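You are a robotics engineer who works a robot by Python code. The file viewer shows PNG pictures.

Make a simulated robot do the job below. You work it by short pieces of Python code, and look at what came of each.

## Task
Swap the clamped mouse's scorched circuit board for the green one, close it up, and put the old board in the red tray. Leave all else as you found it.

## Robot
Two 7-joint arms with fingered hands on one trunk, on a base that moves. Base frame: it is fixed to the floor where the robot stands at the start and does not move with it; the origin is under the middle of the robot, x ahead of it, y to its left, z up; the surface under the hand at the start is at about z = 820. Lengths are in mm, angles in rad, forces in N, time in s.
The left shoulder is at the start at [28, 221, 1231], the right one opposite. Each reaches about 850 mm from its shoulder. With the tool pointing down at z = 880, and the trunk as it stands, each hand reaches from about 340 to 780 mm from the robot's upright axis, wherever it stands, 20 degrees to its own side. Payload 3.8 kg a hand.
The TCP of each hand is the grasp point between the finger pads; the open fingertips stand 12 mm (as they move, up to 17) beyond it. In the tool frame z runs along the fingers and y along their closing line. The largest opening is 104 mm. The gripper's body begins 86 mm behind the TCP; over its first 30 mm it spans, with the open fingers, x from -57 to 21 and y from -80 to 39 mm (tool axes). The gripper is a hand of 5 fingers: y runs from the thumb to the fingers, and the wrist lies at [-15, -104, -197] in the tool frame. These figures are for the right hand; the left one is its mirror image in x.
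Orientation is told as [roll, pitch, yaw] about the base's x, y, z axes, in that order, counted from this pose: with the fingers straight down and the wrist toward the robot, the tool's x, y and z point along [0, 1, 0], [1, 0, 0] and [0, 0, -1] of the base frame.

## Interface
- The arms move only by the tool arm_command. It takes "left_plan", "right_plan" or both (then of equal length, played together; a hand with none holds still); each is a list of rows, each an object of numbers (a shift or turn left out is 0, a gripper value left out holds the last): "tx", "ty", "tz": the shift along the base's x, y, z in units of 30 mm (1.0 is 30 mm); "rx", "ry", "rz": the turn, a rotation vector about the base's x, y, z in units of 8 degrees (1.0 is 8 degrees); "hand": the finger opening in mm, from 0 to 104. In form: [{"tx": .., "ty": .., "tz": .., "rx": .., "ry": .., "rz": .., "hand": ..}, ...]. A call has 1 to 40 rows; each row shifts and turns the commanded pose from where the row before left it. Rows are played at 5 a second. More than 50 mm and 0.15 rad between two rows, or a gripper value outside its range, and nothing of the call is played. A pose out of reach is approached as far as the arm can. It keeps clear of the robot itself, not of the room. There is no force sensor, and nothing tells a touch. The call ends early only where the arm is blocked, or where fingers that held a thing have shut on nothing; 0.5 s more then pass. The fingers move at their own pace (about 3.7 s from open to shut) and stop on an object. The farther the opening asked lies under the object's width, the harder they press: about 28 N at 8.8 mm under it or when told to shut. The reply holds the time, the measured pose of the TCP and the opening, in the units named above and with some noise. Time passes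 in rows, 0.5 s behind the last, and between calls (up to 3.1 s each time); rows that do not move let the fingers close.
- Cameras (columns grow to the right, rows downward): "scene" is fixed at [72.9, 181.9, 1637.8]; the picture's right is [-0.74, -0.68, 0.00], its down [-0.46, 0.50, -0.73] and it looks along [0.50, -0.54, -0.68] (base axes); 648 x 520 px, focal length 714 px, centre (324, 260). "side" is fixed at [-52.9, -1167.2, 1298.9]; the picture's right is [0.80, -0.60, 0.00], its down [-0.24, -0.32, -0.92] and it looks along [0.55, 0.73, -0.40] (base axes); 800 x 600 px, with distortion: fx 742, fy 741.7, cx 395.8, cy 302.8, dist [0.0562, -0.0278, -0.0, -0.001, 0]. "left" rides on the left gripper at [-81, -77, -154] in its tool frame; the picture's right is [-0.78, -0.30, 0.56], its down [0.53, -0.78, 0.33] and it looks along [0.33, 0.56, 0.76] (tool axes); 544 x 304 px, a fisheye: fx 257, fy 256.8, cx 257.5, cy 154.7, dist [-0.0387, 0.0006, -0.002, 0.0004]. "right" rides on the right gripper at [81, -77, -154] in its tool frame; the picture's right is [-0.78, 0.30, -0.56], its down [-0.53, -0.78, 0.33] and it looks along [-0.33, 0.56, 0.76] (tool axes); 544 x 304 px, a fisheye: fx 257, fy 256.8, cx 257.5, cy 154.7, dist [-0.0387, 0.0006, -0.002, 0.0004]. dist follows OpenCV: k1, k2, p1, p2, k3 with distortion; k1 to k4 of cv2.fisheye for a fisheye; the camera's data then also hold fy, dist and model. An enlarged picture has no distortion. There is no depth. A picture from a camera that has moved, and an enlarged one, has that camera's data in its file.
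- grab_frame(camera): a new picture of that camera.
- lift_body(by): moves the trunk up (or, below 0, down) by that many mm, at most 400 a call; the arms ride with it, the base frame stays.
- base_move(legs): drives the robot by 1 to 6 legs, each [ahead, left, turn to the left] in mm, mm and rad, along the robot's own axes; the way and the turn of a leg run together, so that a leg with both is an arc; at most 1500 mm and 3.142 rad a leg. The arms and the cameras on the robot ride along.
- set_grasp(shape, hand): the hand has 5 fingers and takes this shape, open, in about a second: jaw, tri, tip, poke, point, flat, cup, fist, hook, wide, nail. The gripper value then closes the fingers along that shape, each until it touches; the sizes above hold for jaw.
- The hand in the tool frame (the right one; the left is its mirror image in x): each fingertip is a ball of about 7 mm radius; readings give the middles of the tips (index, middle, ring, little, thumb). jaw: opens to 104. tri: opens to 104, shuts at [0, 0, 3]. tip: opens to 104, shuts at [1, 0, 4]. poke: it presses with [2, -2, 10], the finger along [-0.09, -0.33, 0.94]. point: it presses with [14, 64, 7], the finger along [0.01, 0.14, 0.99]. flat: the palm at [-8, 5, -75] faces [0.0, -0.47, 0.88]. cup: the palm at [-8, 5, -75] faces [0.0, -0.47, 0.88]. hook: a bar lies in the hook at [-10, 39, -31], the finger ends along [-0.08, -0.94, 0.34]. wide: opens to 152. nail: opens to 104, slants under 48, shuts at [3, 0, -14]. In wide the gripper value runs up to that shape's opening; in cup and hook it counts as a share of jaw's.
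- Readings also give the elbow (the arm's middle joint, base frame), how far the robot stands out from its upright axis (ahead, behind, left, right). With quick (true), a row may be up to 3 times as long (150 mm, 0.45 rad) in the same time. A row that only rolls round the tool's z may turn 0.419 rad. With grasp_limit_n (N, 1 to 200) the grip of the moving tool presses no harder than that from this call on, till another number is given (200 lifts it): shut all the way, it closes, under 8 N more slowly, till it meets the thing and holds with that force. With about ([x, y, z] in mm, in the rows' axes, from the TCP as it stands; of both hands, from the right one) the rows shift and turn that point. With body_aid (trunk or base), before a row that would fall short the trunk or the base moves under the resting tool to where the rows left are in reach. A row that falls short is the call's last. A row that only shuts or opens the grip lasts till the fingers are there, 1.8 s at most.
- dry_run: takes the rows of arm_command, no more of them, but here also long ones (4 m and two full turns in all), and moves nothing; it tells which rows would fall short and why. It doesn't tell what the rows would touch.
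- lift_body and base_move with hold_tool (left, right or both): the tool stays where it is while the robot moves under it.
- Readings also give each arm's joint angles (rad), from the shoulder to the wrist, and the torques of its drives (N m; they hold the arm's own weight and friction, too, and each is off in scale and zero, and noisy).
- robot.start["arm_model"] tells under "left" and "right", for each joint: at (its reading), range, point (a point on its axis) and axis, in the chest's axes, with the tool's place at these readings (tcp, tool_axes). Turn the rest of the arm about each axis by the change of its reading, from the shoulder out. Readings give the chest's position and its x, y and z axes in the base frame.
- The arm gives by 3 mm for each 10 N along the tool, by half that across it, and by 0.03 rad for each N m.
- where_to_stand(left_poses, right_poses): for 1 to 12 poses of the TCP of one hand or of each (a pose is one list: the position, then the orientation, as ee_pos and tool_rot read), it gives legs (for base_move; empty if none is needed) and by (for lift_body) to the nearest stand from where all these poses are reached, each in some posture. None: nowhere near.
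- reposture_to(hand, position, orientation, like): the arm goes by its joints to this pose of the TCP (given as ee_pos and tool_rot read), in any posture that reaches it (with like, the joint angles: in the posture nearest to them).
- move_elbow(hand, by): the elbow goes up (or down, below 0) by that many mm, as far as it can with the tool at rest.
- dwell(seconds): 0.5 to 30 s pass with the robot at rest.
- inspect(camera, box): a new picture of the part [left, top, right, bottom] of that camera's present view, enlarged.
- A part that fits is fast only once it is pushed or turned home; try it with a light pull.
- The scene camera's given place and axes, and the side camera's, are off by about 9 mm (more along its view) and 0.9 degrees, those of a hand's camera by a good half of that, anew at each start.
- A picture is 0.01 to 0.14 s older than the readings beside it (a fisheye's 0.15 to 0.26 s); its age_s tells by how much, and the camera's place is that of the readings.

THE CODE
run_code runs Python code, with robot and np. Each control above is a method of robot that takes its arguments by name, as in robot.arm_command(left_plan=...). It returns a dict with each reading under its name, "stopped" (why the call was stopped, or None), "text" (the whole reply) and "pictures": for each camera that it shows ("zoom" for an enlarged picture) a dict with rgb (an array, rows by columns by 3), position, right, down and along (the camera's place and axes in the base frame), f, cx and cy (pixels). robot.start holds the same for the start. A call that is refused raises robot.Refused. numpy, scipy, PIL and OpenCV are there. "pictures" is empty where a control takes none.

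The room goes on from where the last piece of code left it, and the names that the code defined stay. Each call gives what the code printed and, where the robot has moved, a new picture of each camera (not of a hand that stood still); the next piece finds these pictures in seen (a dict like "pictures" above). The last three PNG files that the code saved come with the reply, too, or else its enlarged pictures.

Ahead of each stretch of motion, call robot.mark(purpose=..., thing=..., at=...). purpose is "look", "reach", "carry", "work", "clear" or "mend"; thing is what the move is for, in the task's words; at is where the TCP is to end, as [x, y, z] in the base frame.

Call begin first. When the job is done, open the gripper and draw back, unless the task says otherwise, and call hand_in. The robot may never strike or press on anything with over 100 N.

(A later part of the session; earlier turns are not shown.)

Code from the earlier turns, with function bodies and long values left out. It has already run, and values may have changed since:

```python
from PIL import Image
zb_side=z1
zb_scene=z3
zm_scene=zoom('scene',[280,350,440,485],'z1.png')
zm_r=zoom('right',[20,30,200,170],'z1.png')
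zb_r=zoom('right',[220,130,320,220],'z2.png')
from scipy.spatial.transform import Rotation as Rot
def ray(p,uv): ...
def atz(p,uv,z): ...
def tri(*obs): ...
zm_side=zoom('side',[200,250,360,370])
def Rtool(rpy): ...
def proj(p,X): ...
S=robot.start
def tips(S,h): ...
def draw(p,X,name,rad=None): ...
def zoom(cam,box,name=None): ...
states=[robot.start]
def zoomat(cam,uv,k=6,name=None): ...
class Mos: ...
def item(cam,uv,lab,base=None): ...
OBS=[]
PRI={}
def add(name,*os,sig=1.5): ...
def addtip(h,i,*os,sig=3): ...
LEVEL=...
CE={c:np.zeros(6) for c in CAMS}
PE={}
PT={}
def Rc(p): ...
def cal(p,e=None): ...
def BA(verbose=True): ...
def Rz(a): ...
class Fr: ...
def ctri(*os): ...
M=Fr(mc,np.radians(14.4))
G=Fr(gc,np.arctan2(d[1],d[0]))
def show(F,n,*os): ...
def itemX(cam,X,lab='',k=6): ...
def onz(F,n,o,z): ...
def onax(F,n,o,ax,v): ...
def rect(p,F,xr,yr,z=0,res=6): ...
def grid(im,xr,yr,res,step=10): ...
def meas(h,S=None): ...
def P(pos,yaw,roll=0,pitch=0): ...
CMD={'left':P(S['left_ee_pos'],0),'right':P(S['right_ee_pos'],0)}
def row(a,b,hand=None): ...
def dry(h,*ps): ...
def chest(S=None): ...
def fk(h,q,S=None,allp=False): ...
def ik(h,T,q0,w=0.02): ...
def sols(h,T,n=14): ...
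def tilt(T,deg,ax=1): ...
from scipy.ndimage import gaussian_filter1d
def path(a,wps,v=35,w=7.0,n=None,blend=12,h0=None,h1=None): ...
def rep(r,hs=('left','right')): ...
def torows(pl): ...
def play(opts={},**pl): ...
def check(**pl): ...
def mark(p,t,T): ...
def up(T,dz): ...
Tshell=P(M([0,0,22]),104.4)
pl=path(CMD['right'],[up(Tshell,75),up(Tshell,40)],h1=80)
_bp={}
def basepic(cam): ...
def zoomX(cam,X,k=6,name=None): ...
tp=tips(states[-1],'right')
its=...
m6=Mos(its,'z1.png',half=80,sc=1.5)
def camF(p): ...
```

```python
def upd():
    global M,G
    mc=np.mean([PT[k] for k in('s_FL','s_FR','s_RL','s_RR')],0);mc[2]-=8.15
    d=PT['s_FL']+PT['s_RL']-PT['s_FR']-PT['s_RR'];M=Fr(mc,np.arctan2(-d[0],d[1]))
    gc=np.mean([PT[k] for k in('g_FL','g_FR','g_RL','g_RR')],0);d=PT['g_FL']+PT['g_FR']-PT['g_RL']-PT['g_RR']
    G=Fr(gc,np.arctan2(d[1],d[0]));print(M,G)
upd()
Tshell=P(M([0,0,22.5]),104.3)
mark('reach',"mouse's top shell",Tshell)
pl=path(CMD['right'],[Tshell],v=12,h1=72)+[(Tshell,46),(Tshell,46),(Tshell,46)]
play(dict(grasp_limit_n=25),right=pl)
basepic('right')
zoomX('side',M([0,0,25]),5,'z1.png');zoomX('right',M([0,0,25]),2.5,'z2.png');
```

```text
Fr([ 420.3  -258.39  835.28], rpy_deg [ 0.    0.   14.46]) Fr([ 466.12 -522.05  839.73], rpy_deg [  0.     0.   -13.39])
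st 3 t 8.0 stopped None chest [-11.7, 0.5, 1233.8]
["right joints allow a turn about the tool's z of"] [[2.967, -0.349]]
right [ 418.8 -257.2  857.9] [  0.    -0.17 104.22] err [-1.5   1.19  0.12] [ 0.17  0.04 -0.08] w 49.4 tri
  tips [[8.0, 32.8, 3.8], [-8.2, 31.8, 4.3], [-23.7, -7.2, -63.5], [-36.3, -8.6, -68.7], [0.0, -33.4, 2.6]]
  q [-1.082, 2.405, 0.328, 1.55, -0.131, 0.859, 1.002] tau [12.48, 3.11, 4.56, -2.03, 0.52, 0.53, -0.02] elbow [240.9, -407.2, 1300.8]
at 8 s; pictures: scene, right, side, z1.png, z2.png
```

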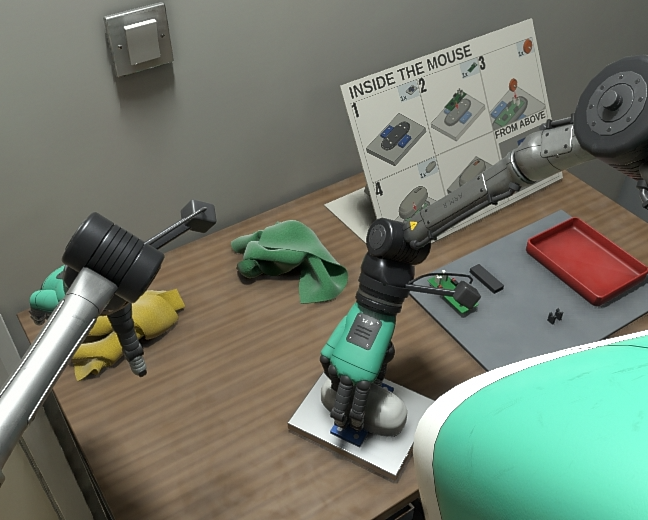

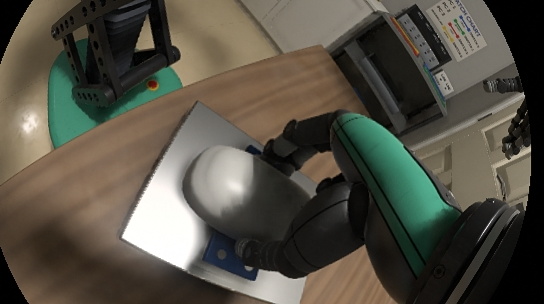

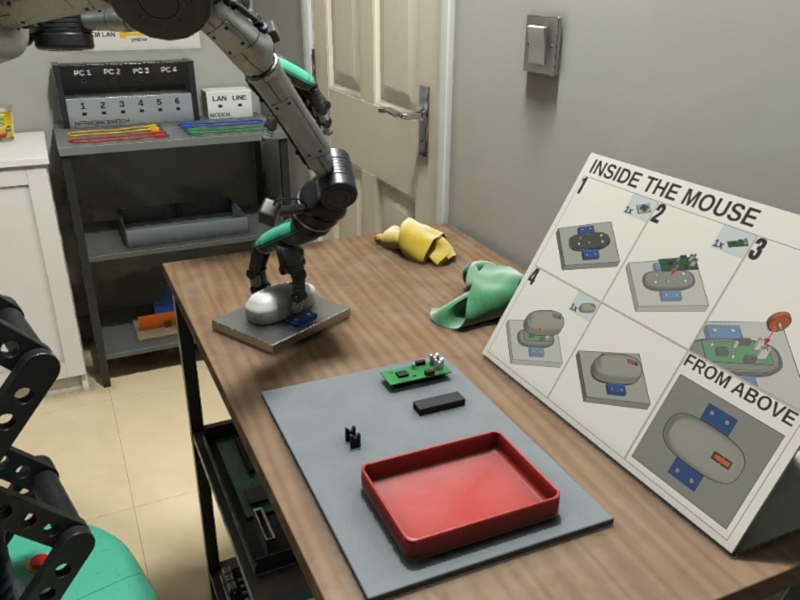

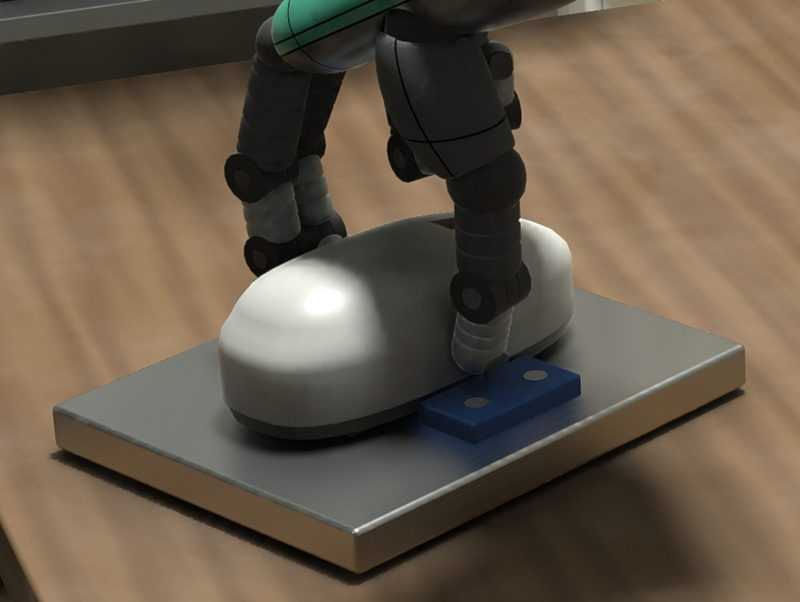

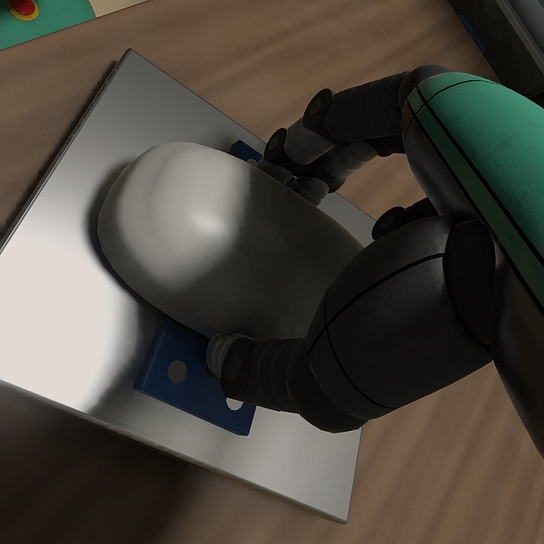

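```python
tp=tips(states[-1],'right');print(M.inv(tp))
a=zoomX('side',M([0,0,25]),6);b=zoomX('scene',M([0,20,25]),6);c=zoomX('right',M([-10,0,20]),4)
draw(cal(a),tp,'z1.png',7);draw(cal(b),tp,'z2.png',7);draw(cal(c),tp,'z3.png',7)
ref_shell=dict(side=a,scene=b,right=c,st=len(states)-1)
XC={'right':meas('right',states[0]).I*camF(zm_r),'left':meas('left',S).I*camF(S['pictures']['left'])}
def tcam(h): return camF(basepic(h))*XC[h].I
print(tcam('right'),meas('right'),CMD['right'])
```

```text
[[ -9.01  34.37  18.92]
 [  7.18  33.31  18.42]
 [ 22.52  -5.96  86.1 ]
 [ 35.11  -7.43  91.3 ]
 [ -1.29 -31.86  19.92]]
Fr([ 421.57 -259.21  857.87], rpy_deg [ 179.81   -0.18 -165.78]) Fr([ 418.8 -257.2  857.9], rpy_deg [ 179.83    0.   -165.78]) Fr([ 420.3  -258.39  857.78], rpy_deg [-180.     0.  -165.7])
at 8 s; pictures: z1.png, z2.png, z3.png
```

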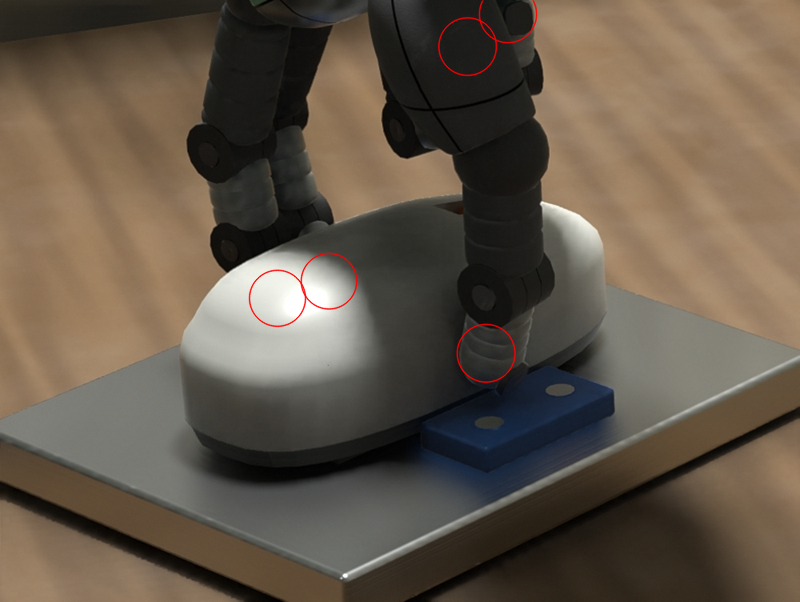

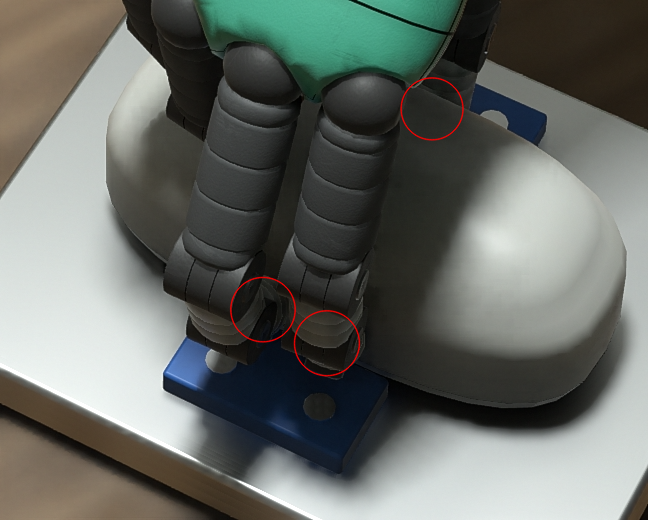

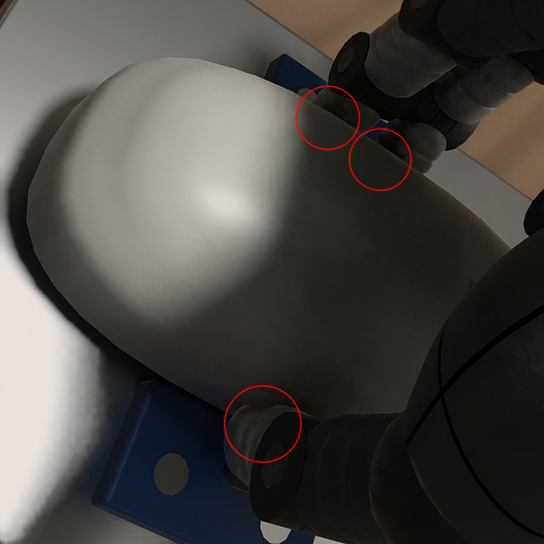

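```python
its=[itemX('right',PT[n],n) for n in('s_RR','s_FR','p_RL','p_RR','p_FR','tip_left4_0')]
m7=Mos(its,'z1.png',half=80,sc=1.5,cols=3)
for st in (2,3):
    T=camF(_bp[('right',st)])*XC['right'].I
    print(st,'cam',T,'\n meas',meas('right',states[st]),'\n cmd',states[st]['cmd']['right'],'\n fk',fk('right',states[st]['right_joint angles'],states[st]))
```

```text
2 cam Fr([ 419.38 -257.45  897.  ], rpy_deg [ 179.66   -0.23 -165.7 ]) 
 meas Fr([ 418.8 -258.4  898.2], rpy_deg [ 179.77    0.   -165.66]) 
 cmd Fr([ 419.89 -258.06  897.7 ], rpy_deg [ 180.     0.  -165.6]) 
 fk Fr([ 418.12 -257.5   898.51], rpy_deg [ 179.86   -0.05 -165.69])
3 cam Fr([ 421.57 -259.21  857.87], rpy_deg [ 179.81   -0.18 -165.78]) 
 meas Fr([ 418.8 -257.2  857.9], rpy_deg [ 179.83    0.   -165.78]) 
 cmd Fr([ 420.3  -258.39  857.78], rpy_deg [-180.     0.  -165.7]) 
 fk Fr([ 419.29 -257.94  859.42], rpy_deg [ 179.88    0.08 -165.72])
at 8 s; pictures: z1.png
```

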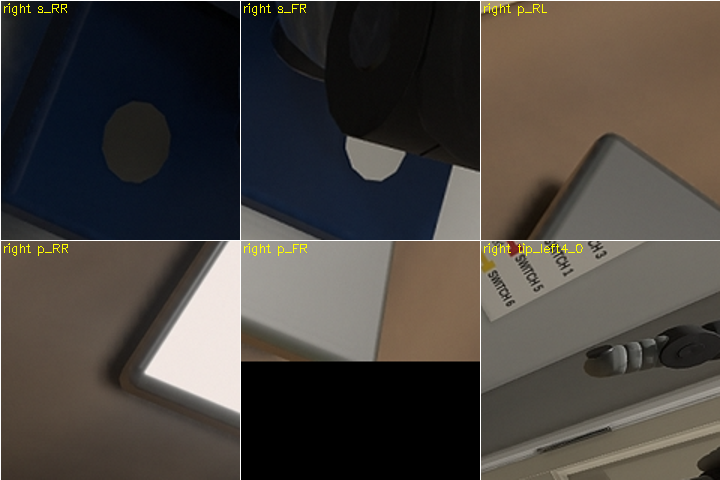

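```python
add('s_RR',m7(136.5,142),sig=1);add('s_FR',m7(376,141),sig=1.5);add('tip_left4_0',m7(600,363),sig=2)
add('pr_RL',m6(114,371),m7(610,133),sig=1.5);add('pr_RR',m6(370,363),m7(144,373),sig=2)
PRI['pr_RL']=(PT['p_RL'],1.0);PRI['pr_RR']=(PT['p_RR'],1.0)
for k in PRI:
    if k.startswith('tip'): PRI[k]=(PRI[k][0],1.2)
PSIG=[2.0,1.0]
BA(['s_','tip','pr']);upd()
def ttrue(h,st=None):
    st=len(states)-1 if st is None else st
    p=[o[1] for o in OBS if o[1]['cam']==h and o[1]['st']==st][0]
    mount=XC[h]*(camF(p).I*camF(cal(p,CE[h])))
    return camF(cal(p))*mount.I
for st in (0,2,3):
    print(st,PE[('right',st)],ttrue('right',st),meas('right',states[st]).o,states[st].get('cmd',{}).get('right'))
```

```text
cost 21.6137080282383 126
scene [ -3.99 -15.76 -16.45   1.3   -0.84  -6.02] [2.06 2.22 1.77 2.02 1.95 2.29]
side [-3.59 -3.33 -3.32  2.32 -1.56  4.35] [1.59 2.1  2.08 2.21 1.6  2.68]
left [-3.34  8.33  2.19 -1.96 -0.01 -0.85] [5.52 5.85 3.5  1.71 1.69 2.25]
right [ 8.4   1.72  2.63 -3.86 -1.02  1.54] [3.11 2.26 2.24 0.85 0.99 0.9 ]
pr_RL [ 327.51 -216.43  835.46] [0.53 0.68 0.85] [0.8  0.75]
pr_RR [ 360.37 -339.6   835.47] [0.55 0.53 1.  ] [0.39 0.22]
s_FL [ 421.16 -213.97  843.76] [0.48 0.57 0.67] [0.15 0.64 0.39 0.24]
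s_FR [ 442.53 -297.27  843.77] [0.5  0.52 0.67] [0.03 0.55 0.12 0.11]
s_RL [ 397.91 -220.01  843.76] [0.46 0.56 0.67] [0.03 0.19 0.08 0.04]
s_RR [ 419.34 -303.28  843.77] [0.47 0.5  0.66] [0.11 0.22 0.56 0.49]
tip_left0_0 [ 654.88  -26.58 1042.03] [0.99 1.04 0.86] [0.72 4.64]
tip_left4_0 [ 536.89  -21.32 1042.5 ] [0.81 0.92 0.71] [ 2.03  3.2  16.6   0.48  1.65]
tip_right0_0 [ 379.44 -445.43  997.11] [0.64 0.67 0.64] [1.38 3.18 2.12]
tip_right0_2 [ 398.85 -214.55  894.62] [0.55 0.84 0.76] [0.92 1.05]
tip_right1_0 [ 380.54 -462.74  995.63] [0.84 1.05 0.76] [0.79]
tip_right1_2 [ 416.12 -210.02  894.25] [0.59 0.85 0.76] [1.14 2.32]
tip_right2_0 [ 380.78 -479.76  999.81] [0.75 0.78 0.68] [0.9  3.99]
tip_right4_0 [ 262.63 -452.61  997.51] [0.65 0.74 0.67] [1.   1.68 8.8 ]
tip_right4_2 [ 430.38 -305.44  895.31] [0.77 1.05 0.76] [0.48]
Fr([ 420.23 -258.63  835.62], rpy_deg [ 0.    0.   14.41]) Fr([ 465.83 -521.96  839.81], rpy_deg [  0.     0.   -13.45])
0 [ 0.17 -0.5   0.43  0.13  0.74  0.56] Fr([ 321.47 -452.68  999.34], rpy_deg [179.94  -0.21  89.94]) [ 321.7 -452.1 1000. ] None
2 [ 0.02  0.1  -0.92  0.6   0.1  -1.13] Fr([ 419.68 -257.91  898.19], rpy_deg [ 179.67   -0.2  -165.66]) [ 418.8 -258.4  898.2] Fr([ 419.89 -258.06  897.7 ], rpy_deg [ 180.     0.  -165.6])
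3 [ 0.57  0.59  0.77 -1.12 -0.98  0.5 ] Fr([ 420.19 -258.71  857.25], rpy_deg [ 179.75   -0.19 -165.81]) [ 418.8 -257.2  857.9] Fr([ 420.3  -258.39  857.78], rpy_deg [-180.     0.  -165.7])
at 8 s; pictures: none, as the robot has not moved
```

```python
mark('work',"mouse's top shell",up(Tshell,14))
play(right=path(CMD['right'],[up(Tshell,14)],v=2.5))
zoomX('side',M([0,0,30]),5,'z1.png');zoomX('right',M([-10,0,34]),4,'z2.png');
```

```text
st 4 t 10.1 stopped None chest [-11.6, 0.5, 1233.8]
["right joints allow a turn about the tool's z of"] [[3.142, -0.524]]
right [ 420.6 -260.9  871.5] [ -0.06  -0.17 104.34] err [ 0.3  -2.51 -0.28] [ 0.18 -0.01  0.04] w 50.7 tri
  tips [[8.0, 32.8, 3.8], [-8.2, 31.8, 4.3], [-25.3, -5.3, -65.2], [-37.1, -5.7, -70.6], [0.0, -33.4, 2.6]]
  q [-1.037, 2.4, 0.312, 1.569, -0.136, 0.874, 1.019] tau [12.27, 3.28, 4.61, -2.53, 0.61, 0.46, 0.02] elbow [236.9, -413.2, 1302.1]
at 10 s; pictures: scene, right, side, z1.png, z2.png
```

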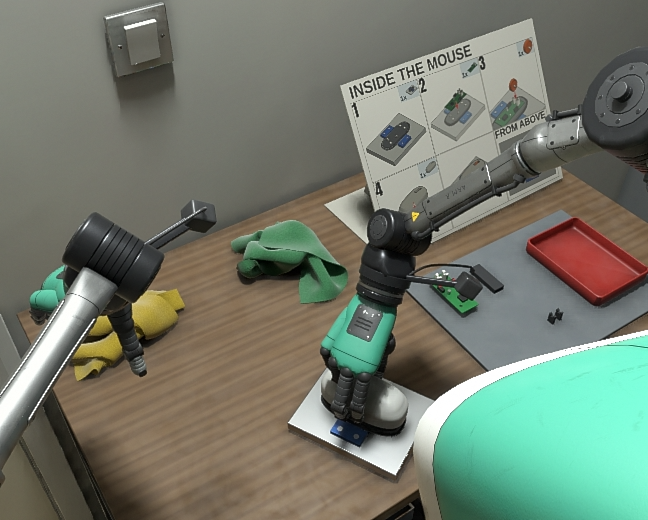

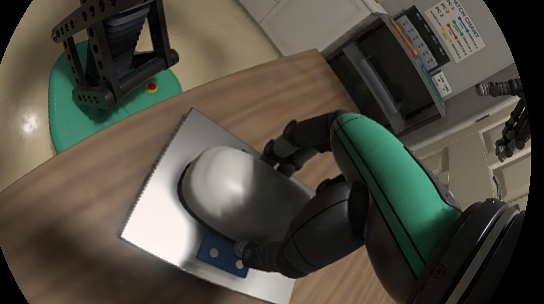

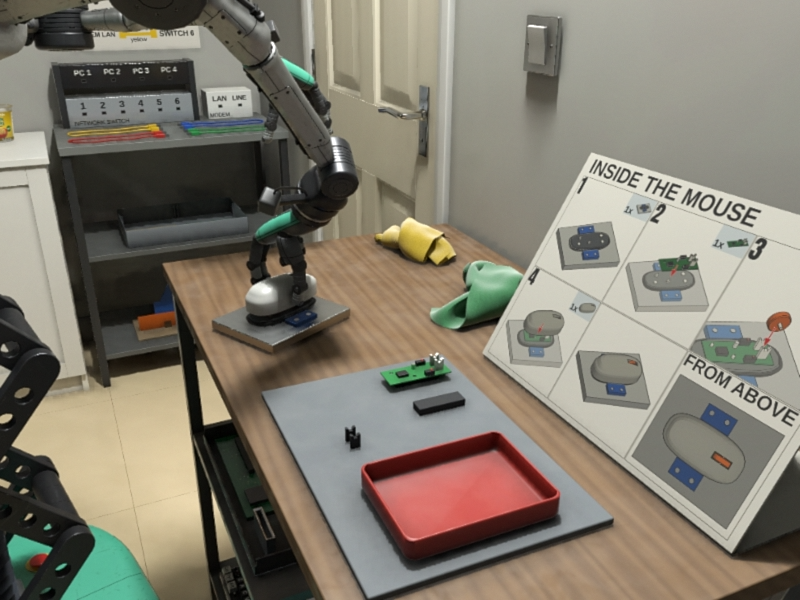

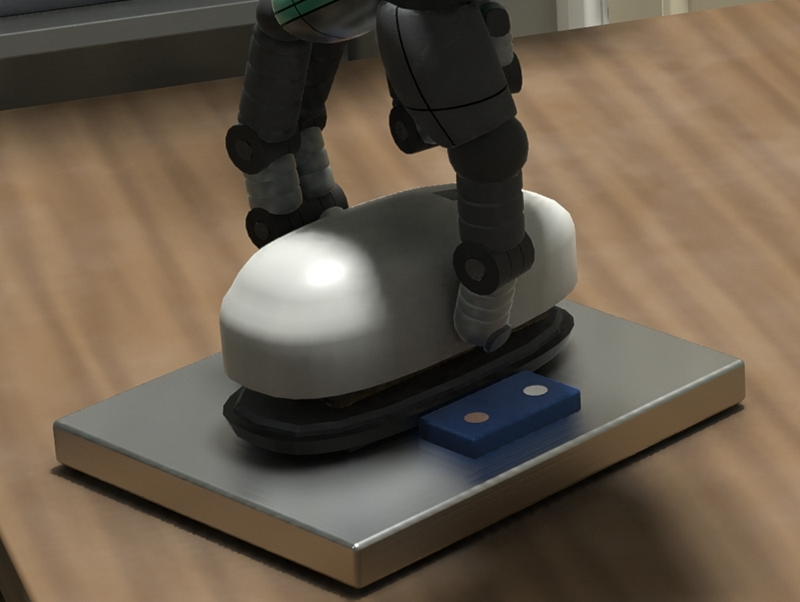

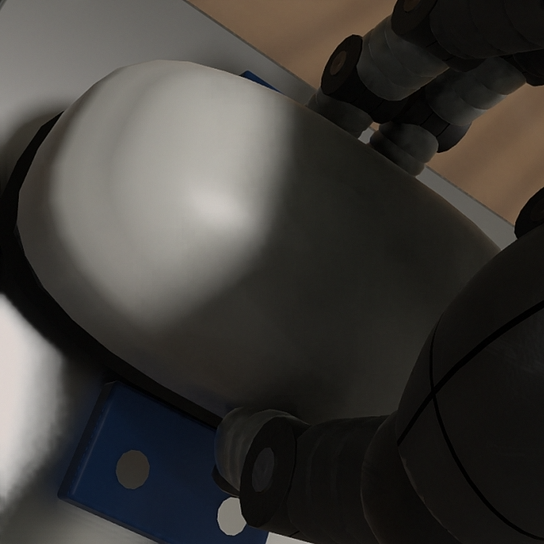

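```python
ref_shell2=dict(side=zoomX('side',M([0,0,39]),6),scene=zoomX('scene',M([0,0,39]),6),right=zoomX('right',M([-10,0,34]),4),st=len(states)-1)
onax(M,'plate bottom',(zm_side,(363,519)),0,-79);onax(M,'plate bottom',(zm_side,(749,331)),1,-64);onax(M,'plate bottom',(zm_scene,(459,505)),1,64)
ztab=M.o[2]-14
Tpark=P([440,-396,ztab+13.5],92)
mark('carry',"mouse's top shell",Tpark)
pl=path(CMD['right'],[up(Tshell,62),P([438,-385,Tshell.o[2]+56],93),up(Tpark,35),up(Tpark,3)],v=22,blend=8)
print(np.array([M.inv(T.o) for T,_ in pl]))
if check(right=pl): play(right=pl)
zoomX('side',Tpark.o,5,'z1.png');
zo_side=zoomX('side',M([0,0,20]),6,'z2.png');zo_scene=zoomX('scene',M([0,0,20]),6,'z3.png')
```

```text
plate bottom [-79.   -64.22 -12.86]
plate bottom [ 79.06 -64.   -13.09]
plate bottom [-79.03  64.   -13.68]
[[   0.12    0.22   42.94]
 [   0.12    0.22   56.51]
 [   0.01   -0.75   76.79]
 [  -1.94  -17.99   83.27]
 [  -4.22  -38.19   82.35]
 [  -6.51  -58.38   81.39]
 [  -8.79  -78.58   80.44]
 [ -11.07  -98.78   79.48]
 [ -13.34 -118.9    77.79]
 [ -14.52 -130.68   62.76]
 [ -14.88 -135.65   43.03]
 [ -15.04 -137.9    22.85]
 [ -15.04 -137.96    9.28]
 [ -15.04 -137.96    2.5 ]]
14 rows: right hand would fall short: row 14 (row 14: joint 1 at its end (1 is at the shoulder); short by 6.0 mm and 0.0 rad; another posture of the arm reaches the last pose; with body_aid the robot looks for a place from which the rows are in reach)
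at 10 s; pictures: scene, side, z1.png, z2.png, z3.png
```

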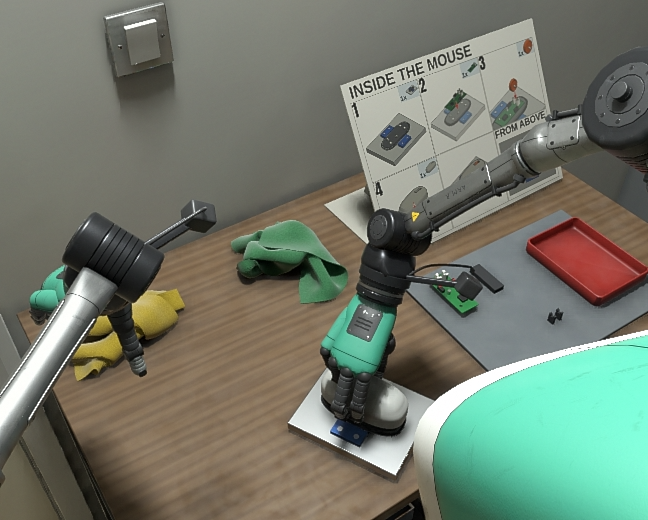

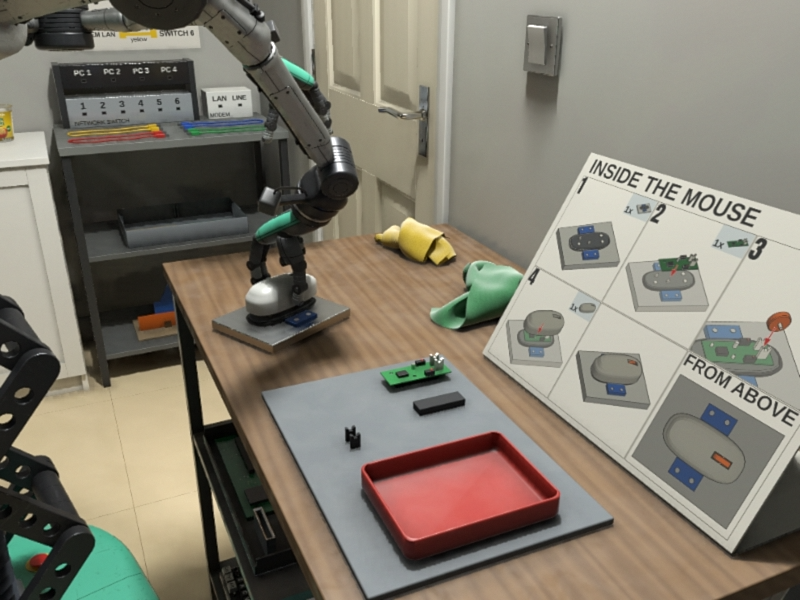

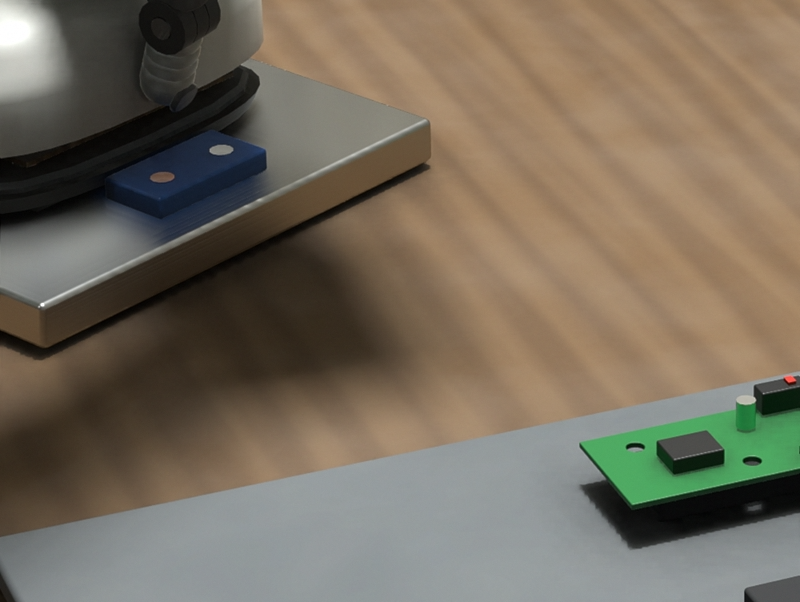

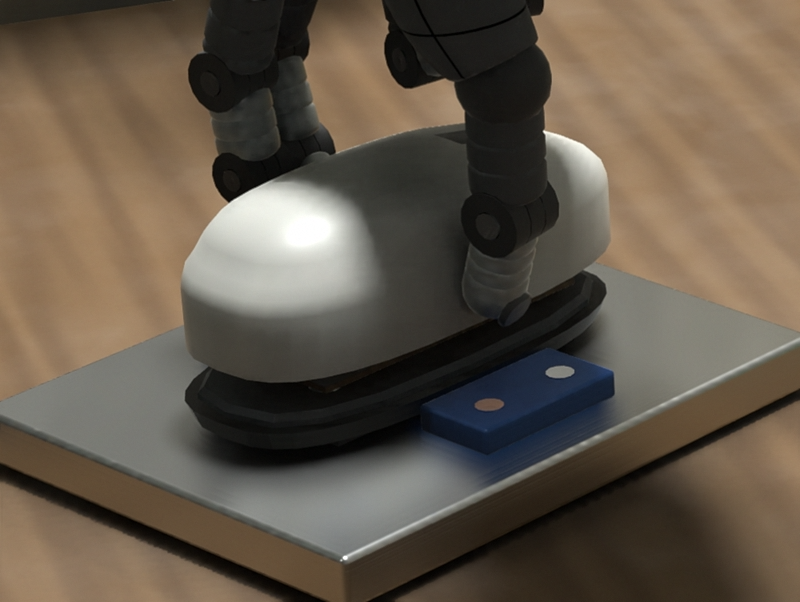

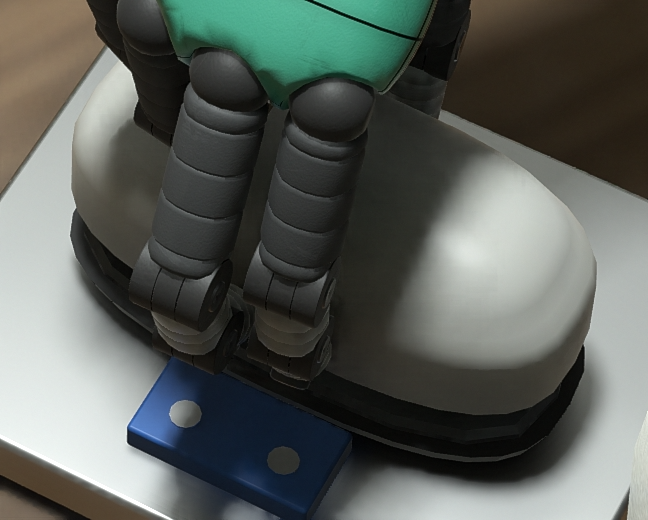

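```python
for x in (420,410,400,390,380):
    Tpark=P([x,-394,ztab+13.5],92)
    pl=path(CMD['right'],[up(Tshell,62),P([x,-385,Tshell.o[2]+56],93),up(Tpark,35),up(Tpark,-8)],v=22,blend=8)
    if check(right=pl): break
else: raise SystemExit
mark('carry',"mouse's top shell",Tpark)
pl=path(CMD['right'],[up(Tshell,62),P([x,-385,Tshell.o[2]+56],93),up(Tpark,35),up(Tpark,3)],v=22,blend=8)
if check(right=pl): play(right=pl)
zoomX('side',Tpark.o,5,'z1.png');
zo_side=zoomX('side',M([0,0,20]),6,'z2.png');zo_scene=zoomX('scene',M([0,0,20]),6,'z3.png')
```

```text
14 rows: every row is in reach
14 rows: every row is in reach
st 5 t 13.4 stopped None chest [-11.7, 0.4, 1233.8]
["right joints allow a turn about the tool's z of"] [[3.665, 0.0]]
right [ 420.1 -395.1  836.3] [ 0.06  0.11 92.19] err [ 0.1  -1.1  -1.82] [-0.12  0.05  0.19] w 50.4 tri
  tips [[8.0, 32.8, 3.8], [-8.2, 31.8, 4.3], [-25.3, -5.3, -65.2], [-37.1, -5.7, -70.6], [0.0, -33.4, 2.6]]
  q [-1.159, 2.22, 0.262, 1.281, -0.082, 1.007, 0.895] tau [11.26, 3.35, 4.24, -3.1, 0.66, 0.4, -0.02] elbow [208.8, -450.4, 1265.7]
at 13 s; pictures: scene, right, side, z1.png, z2.png, z3.png
```

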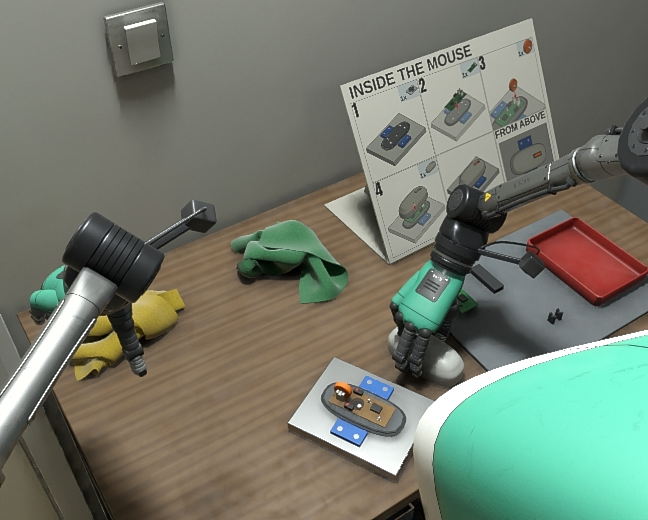

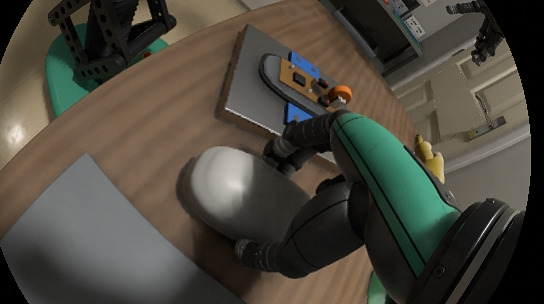

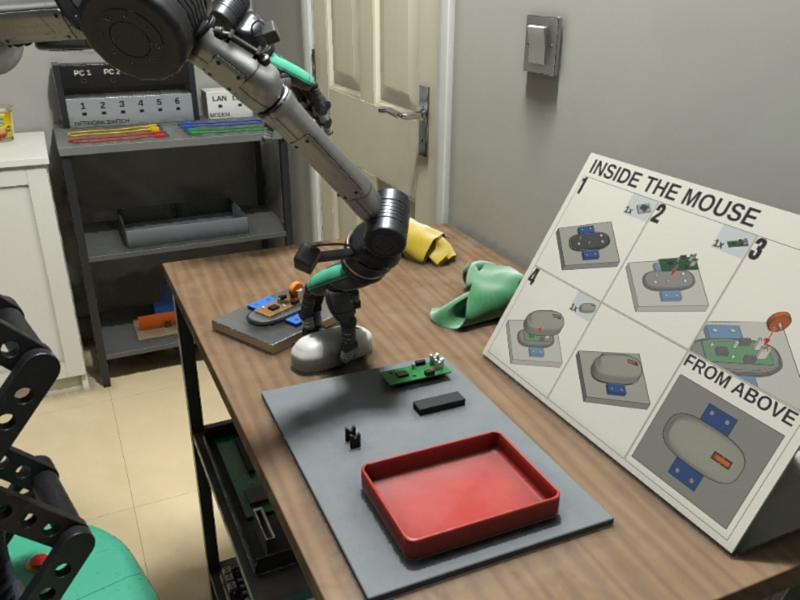

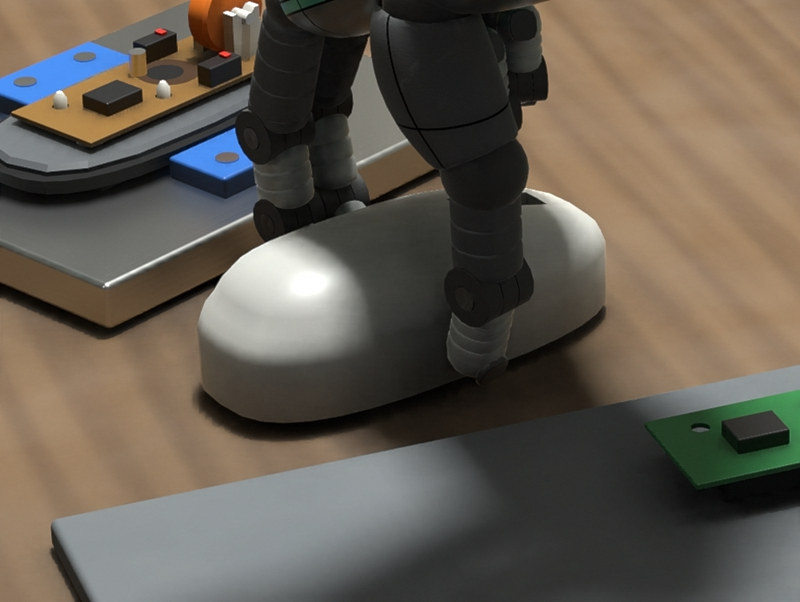

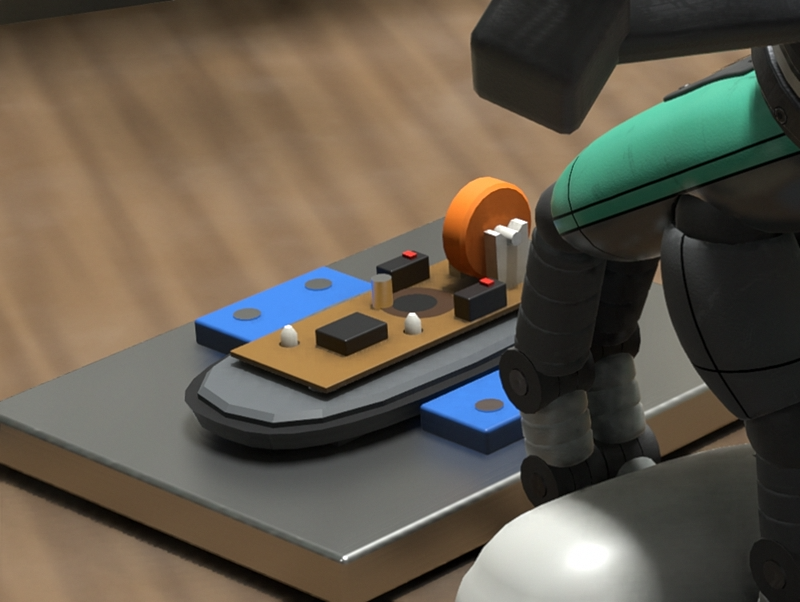

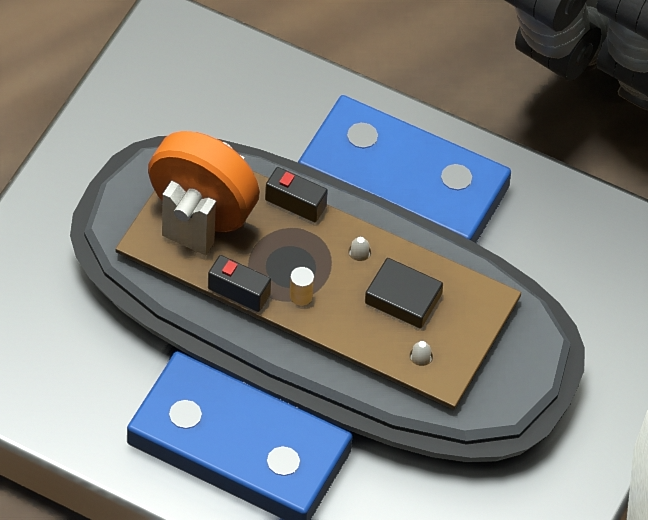

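```python
zo_r=zoomX('right',M([0,0,20]),5,'z1.png')
m8=Mos([itemX('side',M([28,0,28])),itemX('scene',M([28,0,28])),itemX('right',M([28,0,28])),itemX('side',M([-25,0,16])),itemX('scene',M([-25,0,16])),itemX('right',M([-25,0,16]))],'z2.png',half=110,sc=2,cols=3)
```

```text
at 13 s; pictures: z1.png, z2.png
```

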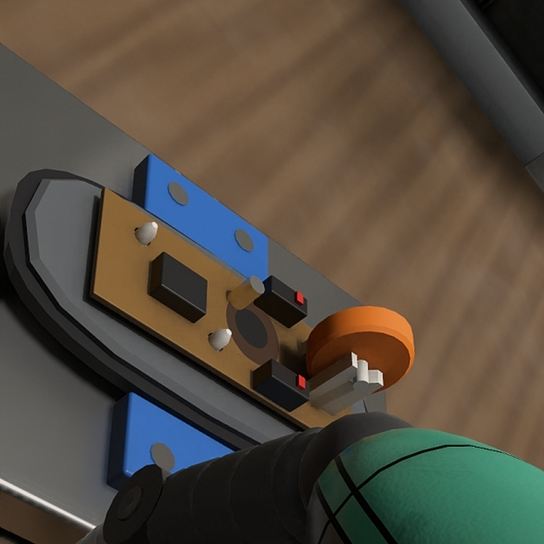

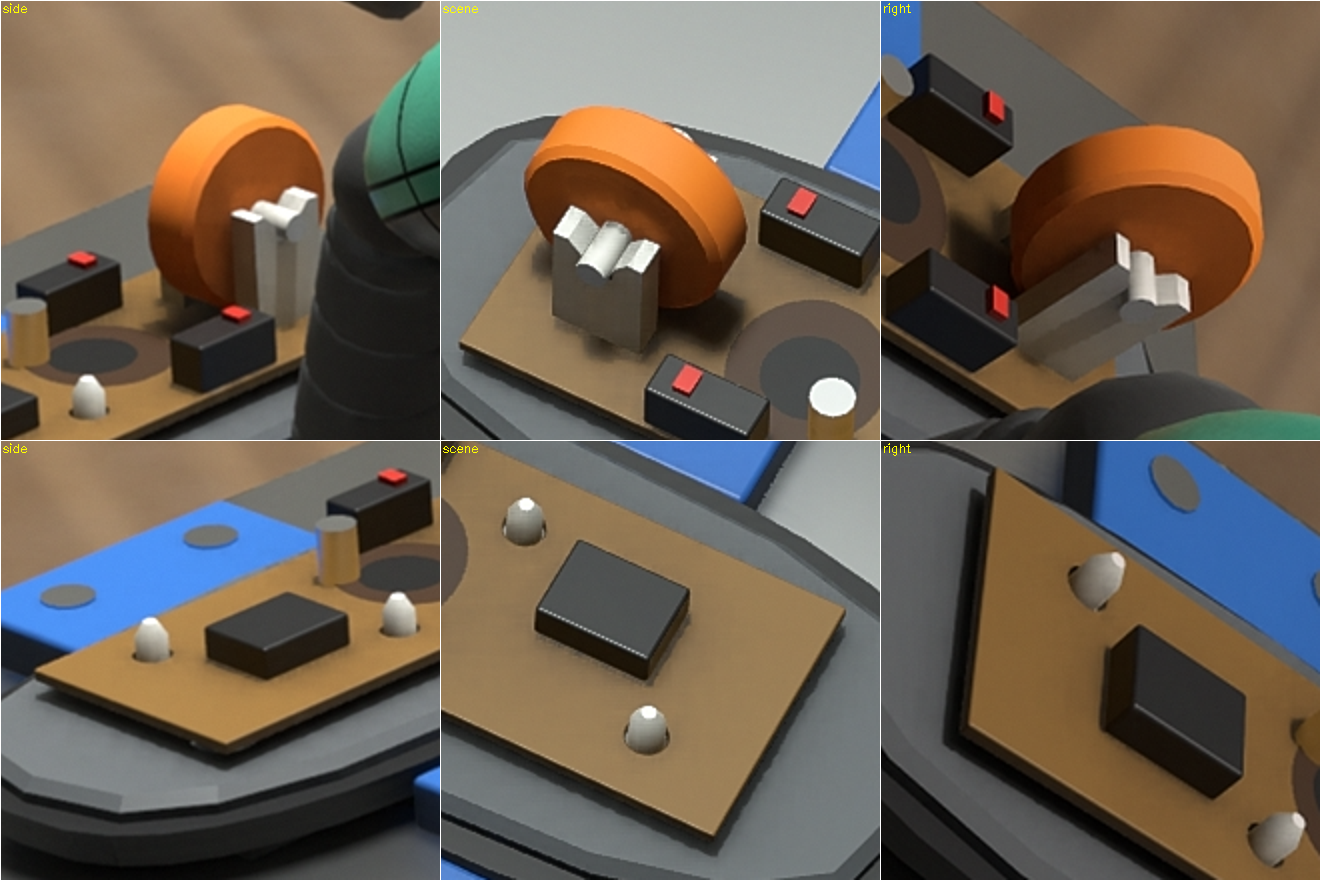

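```python
states[0]['cmd']={'left':P(S['left_ee_pos'],0),'right':P(S['right_ee_pos'],0)}
_bp[('right',0)]=dict(S['pictures']['right'],cam='right',st=0);_bp[('left',0)]=dict(S['pictures']['left'],cam='left',st=0)
Xs_=[meas('right',states[st]).I*camF(p) for (c,st),p in _bp.items() if c=='right']
for X in Xs_: print(X)
XC['right']=Fr([82.3,-76.8,-153.7],Rot.from_matrix([X.R for X in Xs_]).mean().as_matrix())
mx=np.diag([-1,1,1.]);XC['left']=Fr(mx@XC['right'].o,mx@XC['right'].R@mx);print(XC)
def fixp(p):
    h=p['cam']
    if h in XC:
        p.setdefault('pos0',np.array(p['position']));s=states[p['st']]
        R=Rc(p)@XC[h].R.T;oc=p['pos0']-R@XC[h].o
        o=0.7*s['cmd'][h].o+0.15*oc+0.15*np.array(s[h+'_ee_pos'])
        p['position']=o+R@XC[h].o
    return p
_zoom0=zoom
def zoom(cam,box,name=None): return fixp(_zoom0(cam,box,name))
_basepic0=basepic
def basepic(cam): return fixp(_basepic0(cam))
add('o_RL',m8(36,674),m8(714,835),m8(995,467),sig=1)
add('o_RR',m8(226,746),m8(845,610),m8(969,723),sig=1)
add('o_FL',m8(461,344),sig=1)
add('o_redL',m8(82,258),m8(687,379),m8(995,106),sig=.8)
add('o_redR',m8(236,312.5),m8(801.5,201.5),m8(1000,302),sig=.8)
add('o_cap',m8(336,522),m8(832,396.5),(zo_r,(256.5,286)),sig=.8)
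add('pin1',m8(151,620.5),m8(648.5,713),m8(1117,560),sig=.8)
add('pin2',m8(398,595),m8(526,505),m8(1298,821),sig=.8)
add('axR',m8(284,228),m8(1140,311),sig=1)
add('s_RL',m8(68,596),m8(1175,483),(zo_scene,(283,460.5)),sig=.8)
add('s_FL',m8(210.5,535.5),(zo_r,(244.5,240.5)),(zo_scene,(185,413.7)),sig=.8)
add('s_RR',(zo_scene,(456.3,176.3)),(zo_side,(488.7,405.3)),(zo_r,(162.5,457)),sig=.8)
add('s_FR',(zo_scene,(362.3,134.5)),(ref_shell2['side'],(559.5,371.7)),sig=.8)
add('g_redR',(zb_side,(443,229)),(zb_scene,(252,224.5)),(zb_r,(305.5,208.5)),sig=.8)
add('g_redL',(zb_side,(380,165)),(zb_scene,(164.5,268.5)),(zb_r,(245,146.5)),sig=.8)
OBS[:]=[o for o in OBS if o[1] is not ref_shell2['side']]
for o in OBS: fixp(o[1])
LEVEL+= [['o_RL','o_RR','o_FL'],['pin1','pin2'],['o_redL','o_redR']]
PSIG=[1.5,0.45]
BA(['s_','o_','pin','ax']);upd()
for k in PT:
    if k[:2] in('o_','pi','ax'): print(k,M.inv(PT[k]))
    if k[:2]=='g_': print(k,G.inv(PT[k]))
for k,v in PE.items(): print(k,v)
az=M.inv(PT['axR'])[2]
onz(M,'axL',m8(593,269),az)
ims=[]
for i,y in ((0,-4),(1,4),(2,-4)):
    F=Fr(M([0,y,0]),M.R@np.array([[1,0,0],[0,0,1],[0,-1,0]]).T)
    ims.append(grid(rect(m8.items[i][0],F,(10,50),(8,48),0,10),(10,50),(8,48),10,5))
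Image.fromarray(np.hstack(ims)).save('z1.png')
show(M,'deck corner',m8(122,797),(zo_scene,(556,339)),(zo_r,(42,259)))
```

```text
Fr([  81.41  -76.02 -153.01], rpy_deg [ 23.63  33.81 159.17])
Fr([  80.12  -79.2  -154.24], rpy_deg [ 23.49  33.83 159.07])
Fr([  81.37  -75.83 -154.51], rpy_deg [ 23.59  33.88 159.3 ])
Fr([  80.83  -76.59 -155.57], rpy_deg [ 23.58  33.96 159.16])
Fr([  82.79  -76.53 -154.03], rpy_deg [ 23.4   33.99 159.01])
{'right': Fr([  82.3  -76.8 -153.7], rpy_deg [ 23.54  33.89 159.14]), 'left': Fr([ -82.3  -76.8 -153.7], rpy_deg [  23.54  -33.89 -159.14])}
cost 36.55028668553256 180
scene [ -4.55 -15.56 -16.7    1.08  -1.25  -5.92] [1.83 1.92 1.61 1.75 1.77 1.93]
side [-4.5  -2.49 -2.67  1.37 -2.39  4.44] [1.48 1.86 1.69 1.94 1.49 2.27]
left [-3.22  8.86  2.92 -1.58 -0.08 -1.1 ] [5.47 5.88 3.34 1.53 1.52 2.1 ]
right [ 7.88  0.97  2.   -3.48 -1.1   1.44] [2.28 1.85 1.82 0.57 0.65 0.59]
axR [ 454.77 -256.28  862.14] [2.03 3.83 2.08] [3.72 2.  ]
o_FL [ 458.21 -230.99  850.65] [0.51 0.56 0.61] [0.]
o_RL [ 377.36 -252.28  850.65] [0.37 0.45 0.59] [1.05 0.24 0.71]
o_RR [ 385.91 -284.7   850.65] [0.37 0.42 0.58] [0.84 0.21 0.66]
o_cap [ 420.31 -250.23  858.31] [0.39 0.45 0.58] [1.22 0.13 0.99]
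o_redL [ 433.22 -240.83  858.35] [0.41 0.47 0.58] [0.34 0.35 0.55]
o_redR [ 440.12 -267.34  858.38] [0.41 0.45 0.58] [0.45 0.38 0.59]
pin1 [ 390.91 -256.75  855.32] [0.37 0.43 0.57] [0.79 0.33 0.49]
pin2 [ 418.67 -268.1   855.37] [0.38 0.44 0.57] [0.75 0.33 0.2 ]
s_FL [ 421.14 -213.79  843.79] [0.41 0.48 0.59] [0.29 0.54 0.37 0.34 0.27 0.62 0.31]
s_FR [ 442.69 -297.09  843.78] [0.41 0.42 0.6 ] [0.64 0.34 0.43 0.23 0.57]
s_RL [ 397.88 -219.83  843.77] [0.39 0.46 0.59] [0.37 0.24 0.14 0.5  0.23 0.25 0.26]
s_RR [ 419.48 -303.1   843.77] [0.38 0.4  0.59] [0.46 0.43 0.69 0.58 0.4  0.44 0.16]
Fr([ 420.3  -258.45  835.63], rpy_deg [ 0.    0.   14.52]) Fr([ 465.64 -521.84  839.82], rpy_deg [  0.     0.   -13.47])
g_FL [41.68 17.03  0.02]
g_FR [ 42.08 -17.03   0.02]
g_RL [-41.85  16.86  -0.02]
g_RR [-41.91 -16.86  -0.02]
g_cap [0.05 8.1  7.63]
g_h1 [-29.96   9.03   0.06]
g_h2 [-5.9  -9.03  0.07]
axR [33.91 -6.55 26.51]
g_redL [15.06 13.7   7.51]
g_redR [ 15.15 -13.89   7.55]
o_FL [43.59 17.07 15.02]
o_RL [-40.02  16.74  15.02]
o_RR [-39.87 -16.79  15.02]
o_cap [ 2.07  7.95 22.68]
o_redL [16.93 13.81 22.72]
o_redR [ 16.96 -13.57  22.76]
pin1 [-28.02   9.02  19.69]
pin2 [-3.99 -8.93 19.74]
('left', 0) [-0.19  0.45  0.18 -0.03 -0.   -0.01]
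('right', 0) [-0.25 -0.4   0.76  0.01  0.2   0.19]
('right', 2) [ 1.17  0.21 -0.77  0.26 -0.36 -0.33]
('right', 3) [ 0.05 -0.03  0.7  -0.49 -0.06  0.03]
('right', 5) [-0.48  0.28 -0.56  0.12  0.18  0.1 ]
axL [31.77  8.36 26.51]
deck corner [-51.49 -11.76  11.18] [0.49 0.54 0.05]
at 13 s; pictures: z1.png
```

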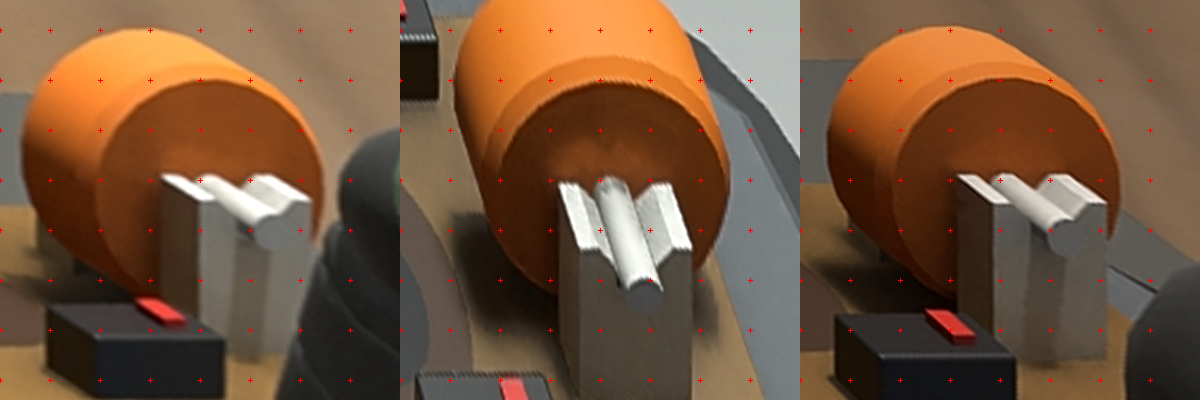

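```python
OBS[:]=[o for o in OBS if o[0]!='axR']
def campic(h,T):
    C=T*XC[h];p=dict(S['pictures'][h],cam=h,st=-1);p['position']=C.o;p['right'],p['down'],p['along']=C.R.T;return cal(p)
WC=np.array([31,0,29.])
for pos,yaw in(([420,-394,835],92),([420,-394,880],92),([420,-394,900],92),([440,-380,890],100),([460,-380,890],104),([420,-394,880],80)):
    print(pos,yaw,proj(campic('right',P(pos,yaw)),M([WC-[20,0,0],WC,WC+[20,0,0]])).ravel())
def PM(pos,yaw=0,F=None):
    F=F or M;return F*P(pos,yaw)
for tl in (8,10,12,15,20):
    Tw=tilt(PM(WC,0),-tl);Tw=Fr(Tw([0,0,-4]),Tw.R)
    pl=path(CMD['left'],[up(Tw,80),up(Tw,-3)],h1=34)
    print(tl,end=' ');check(left=pl)
```

```text
[420, -394, 835] 92 [329.88  85.33 342.57  94.8  354.05 103.67]
[420, -394, 880] 92 [300.8  105.29 313.55 113.11 325.3  120.5 ]
[420, -394, 900] 92 [289.38 113.2  302.02 120.41 313.76 127.24]
[440, -380, 890] 100 [290.48 115.87 303.62 125.32 315.88 134.31]
[460, -380, 890] 104 [283.94 107.88 297.19 118.4  309.67 128.51]
[420, -394, 880] 80 [281.43  89.18 295.21  94.68 307.85  99.9 ]
8 13 rows: left hand would fall short: row 13 (row 13: the arm would meet the robot's body; short by 7.0 mm and 0.0 rad; the last pose is in reach with the trunk moved by -50.0 mm; with body_aid the robot looks for a place from which the rows are in reach)
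10 13 rows: every row is in reach
12 13 rows: every row is in reach
15 13 rows: every row is in reach
20 13 rows: every row is in reach
at 13 s; pictures: scene, side
```

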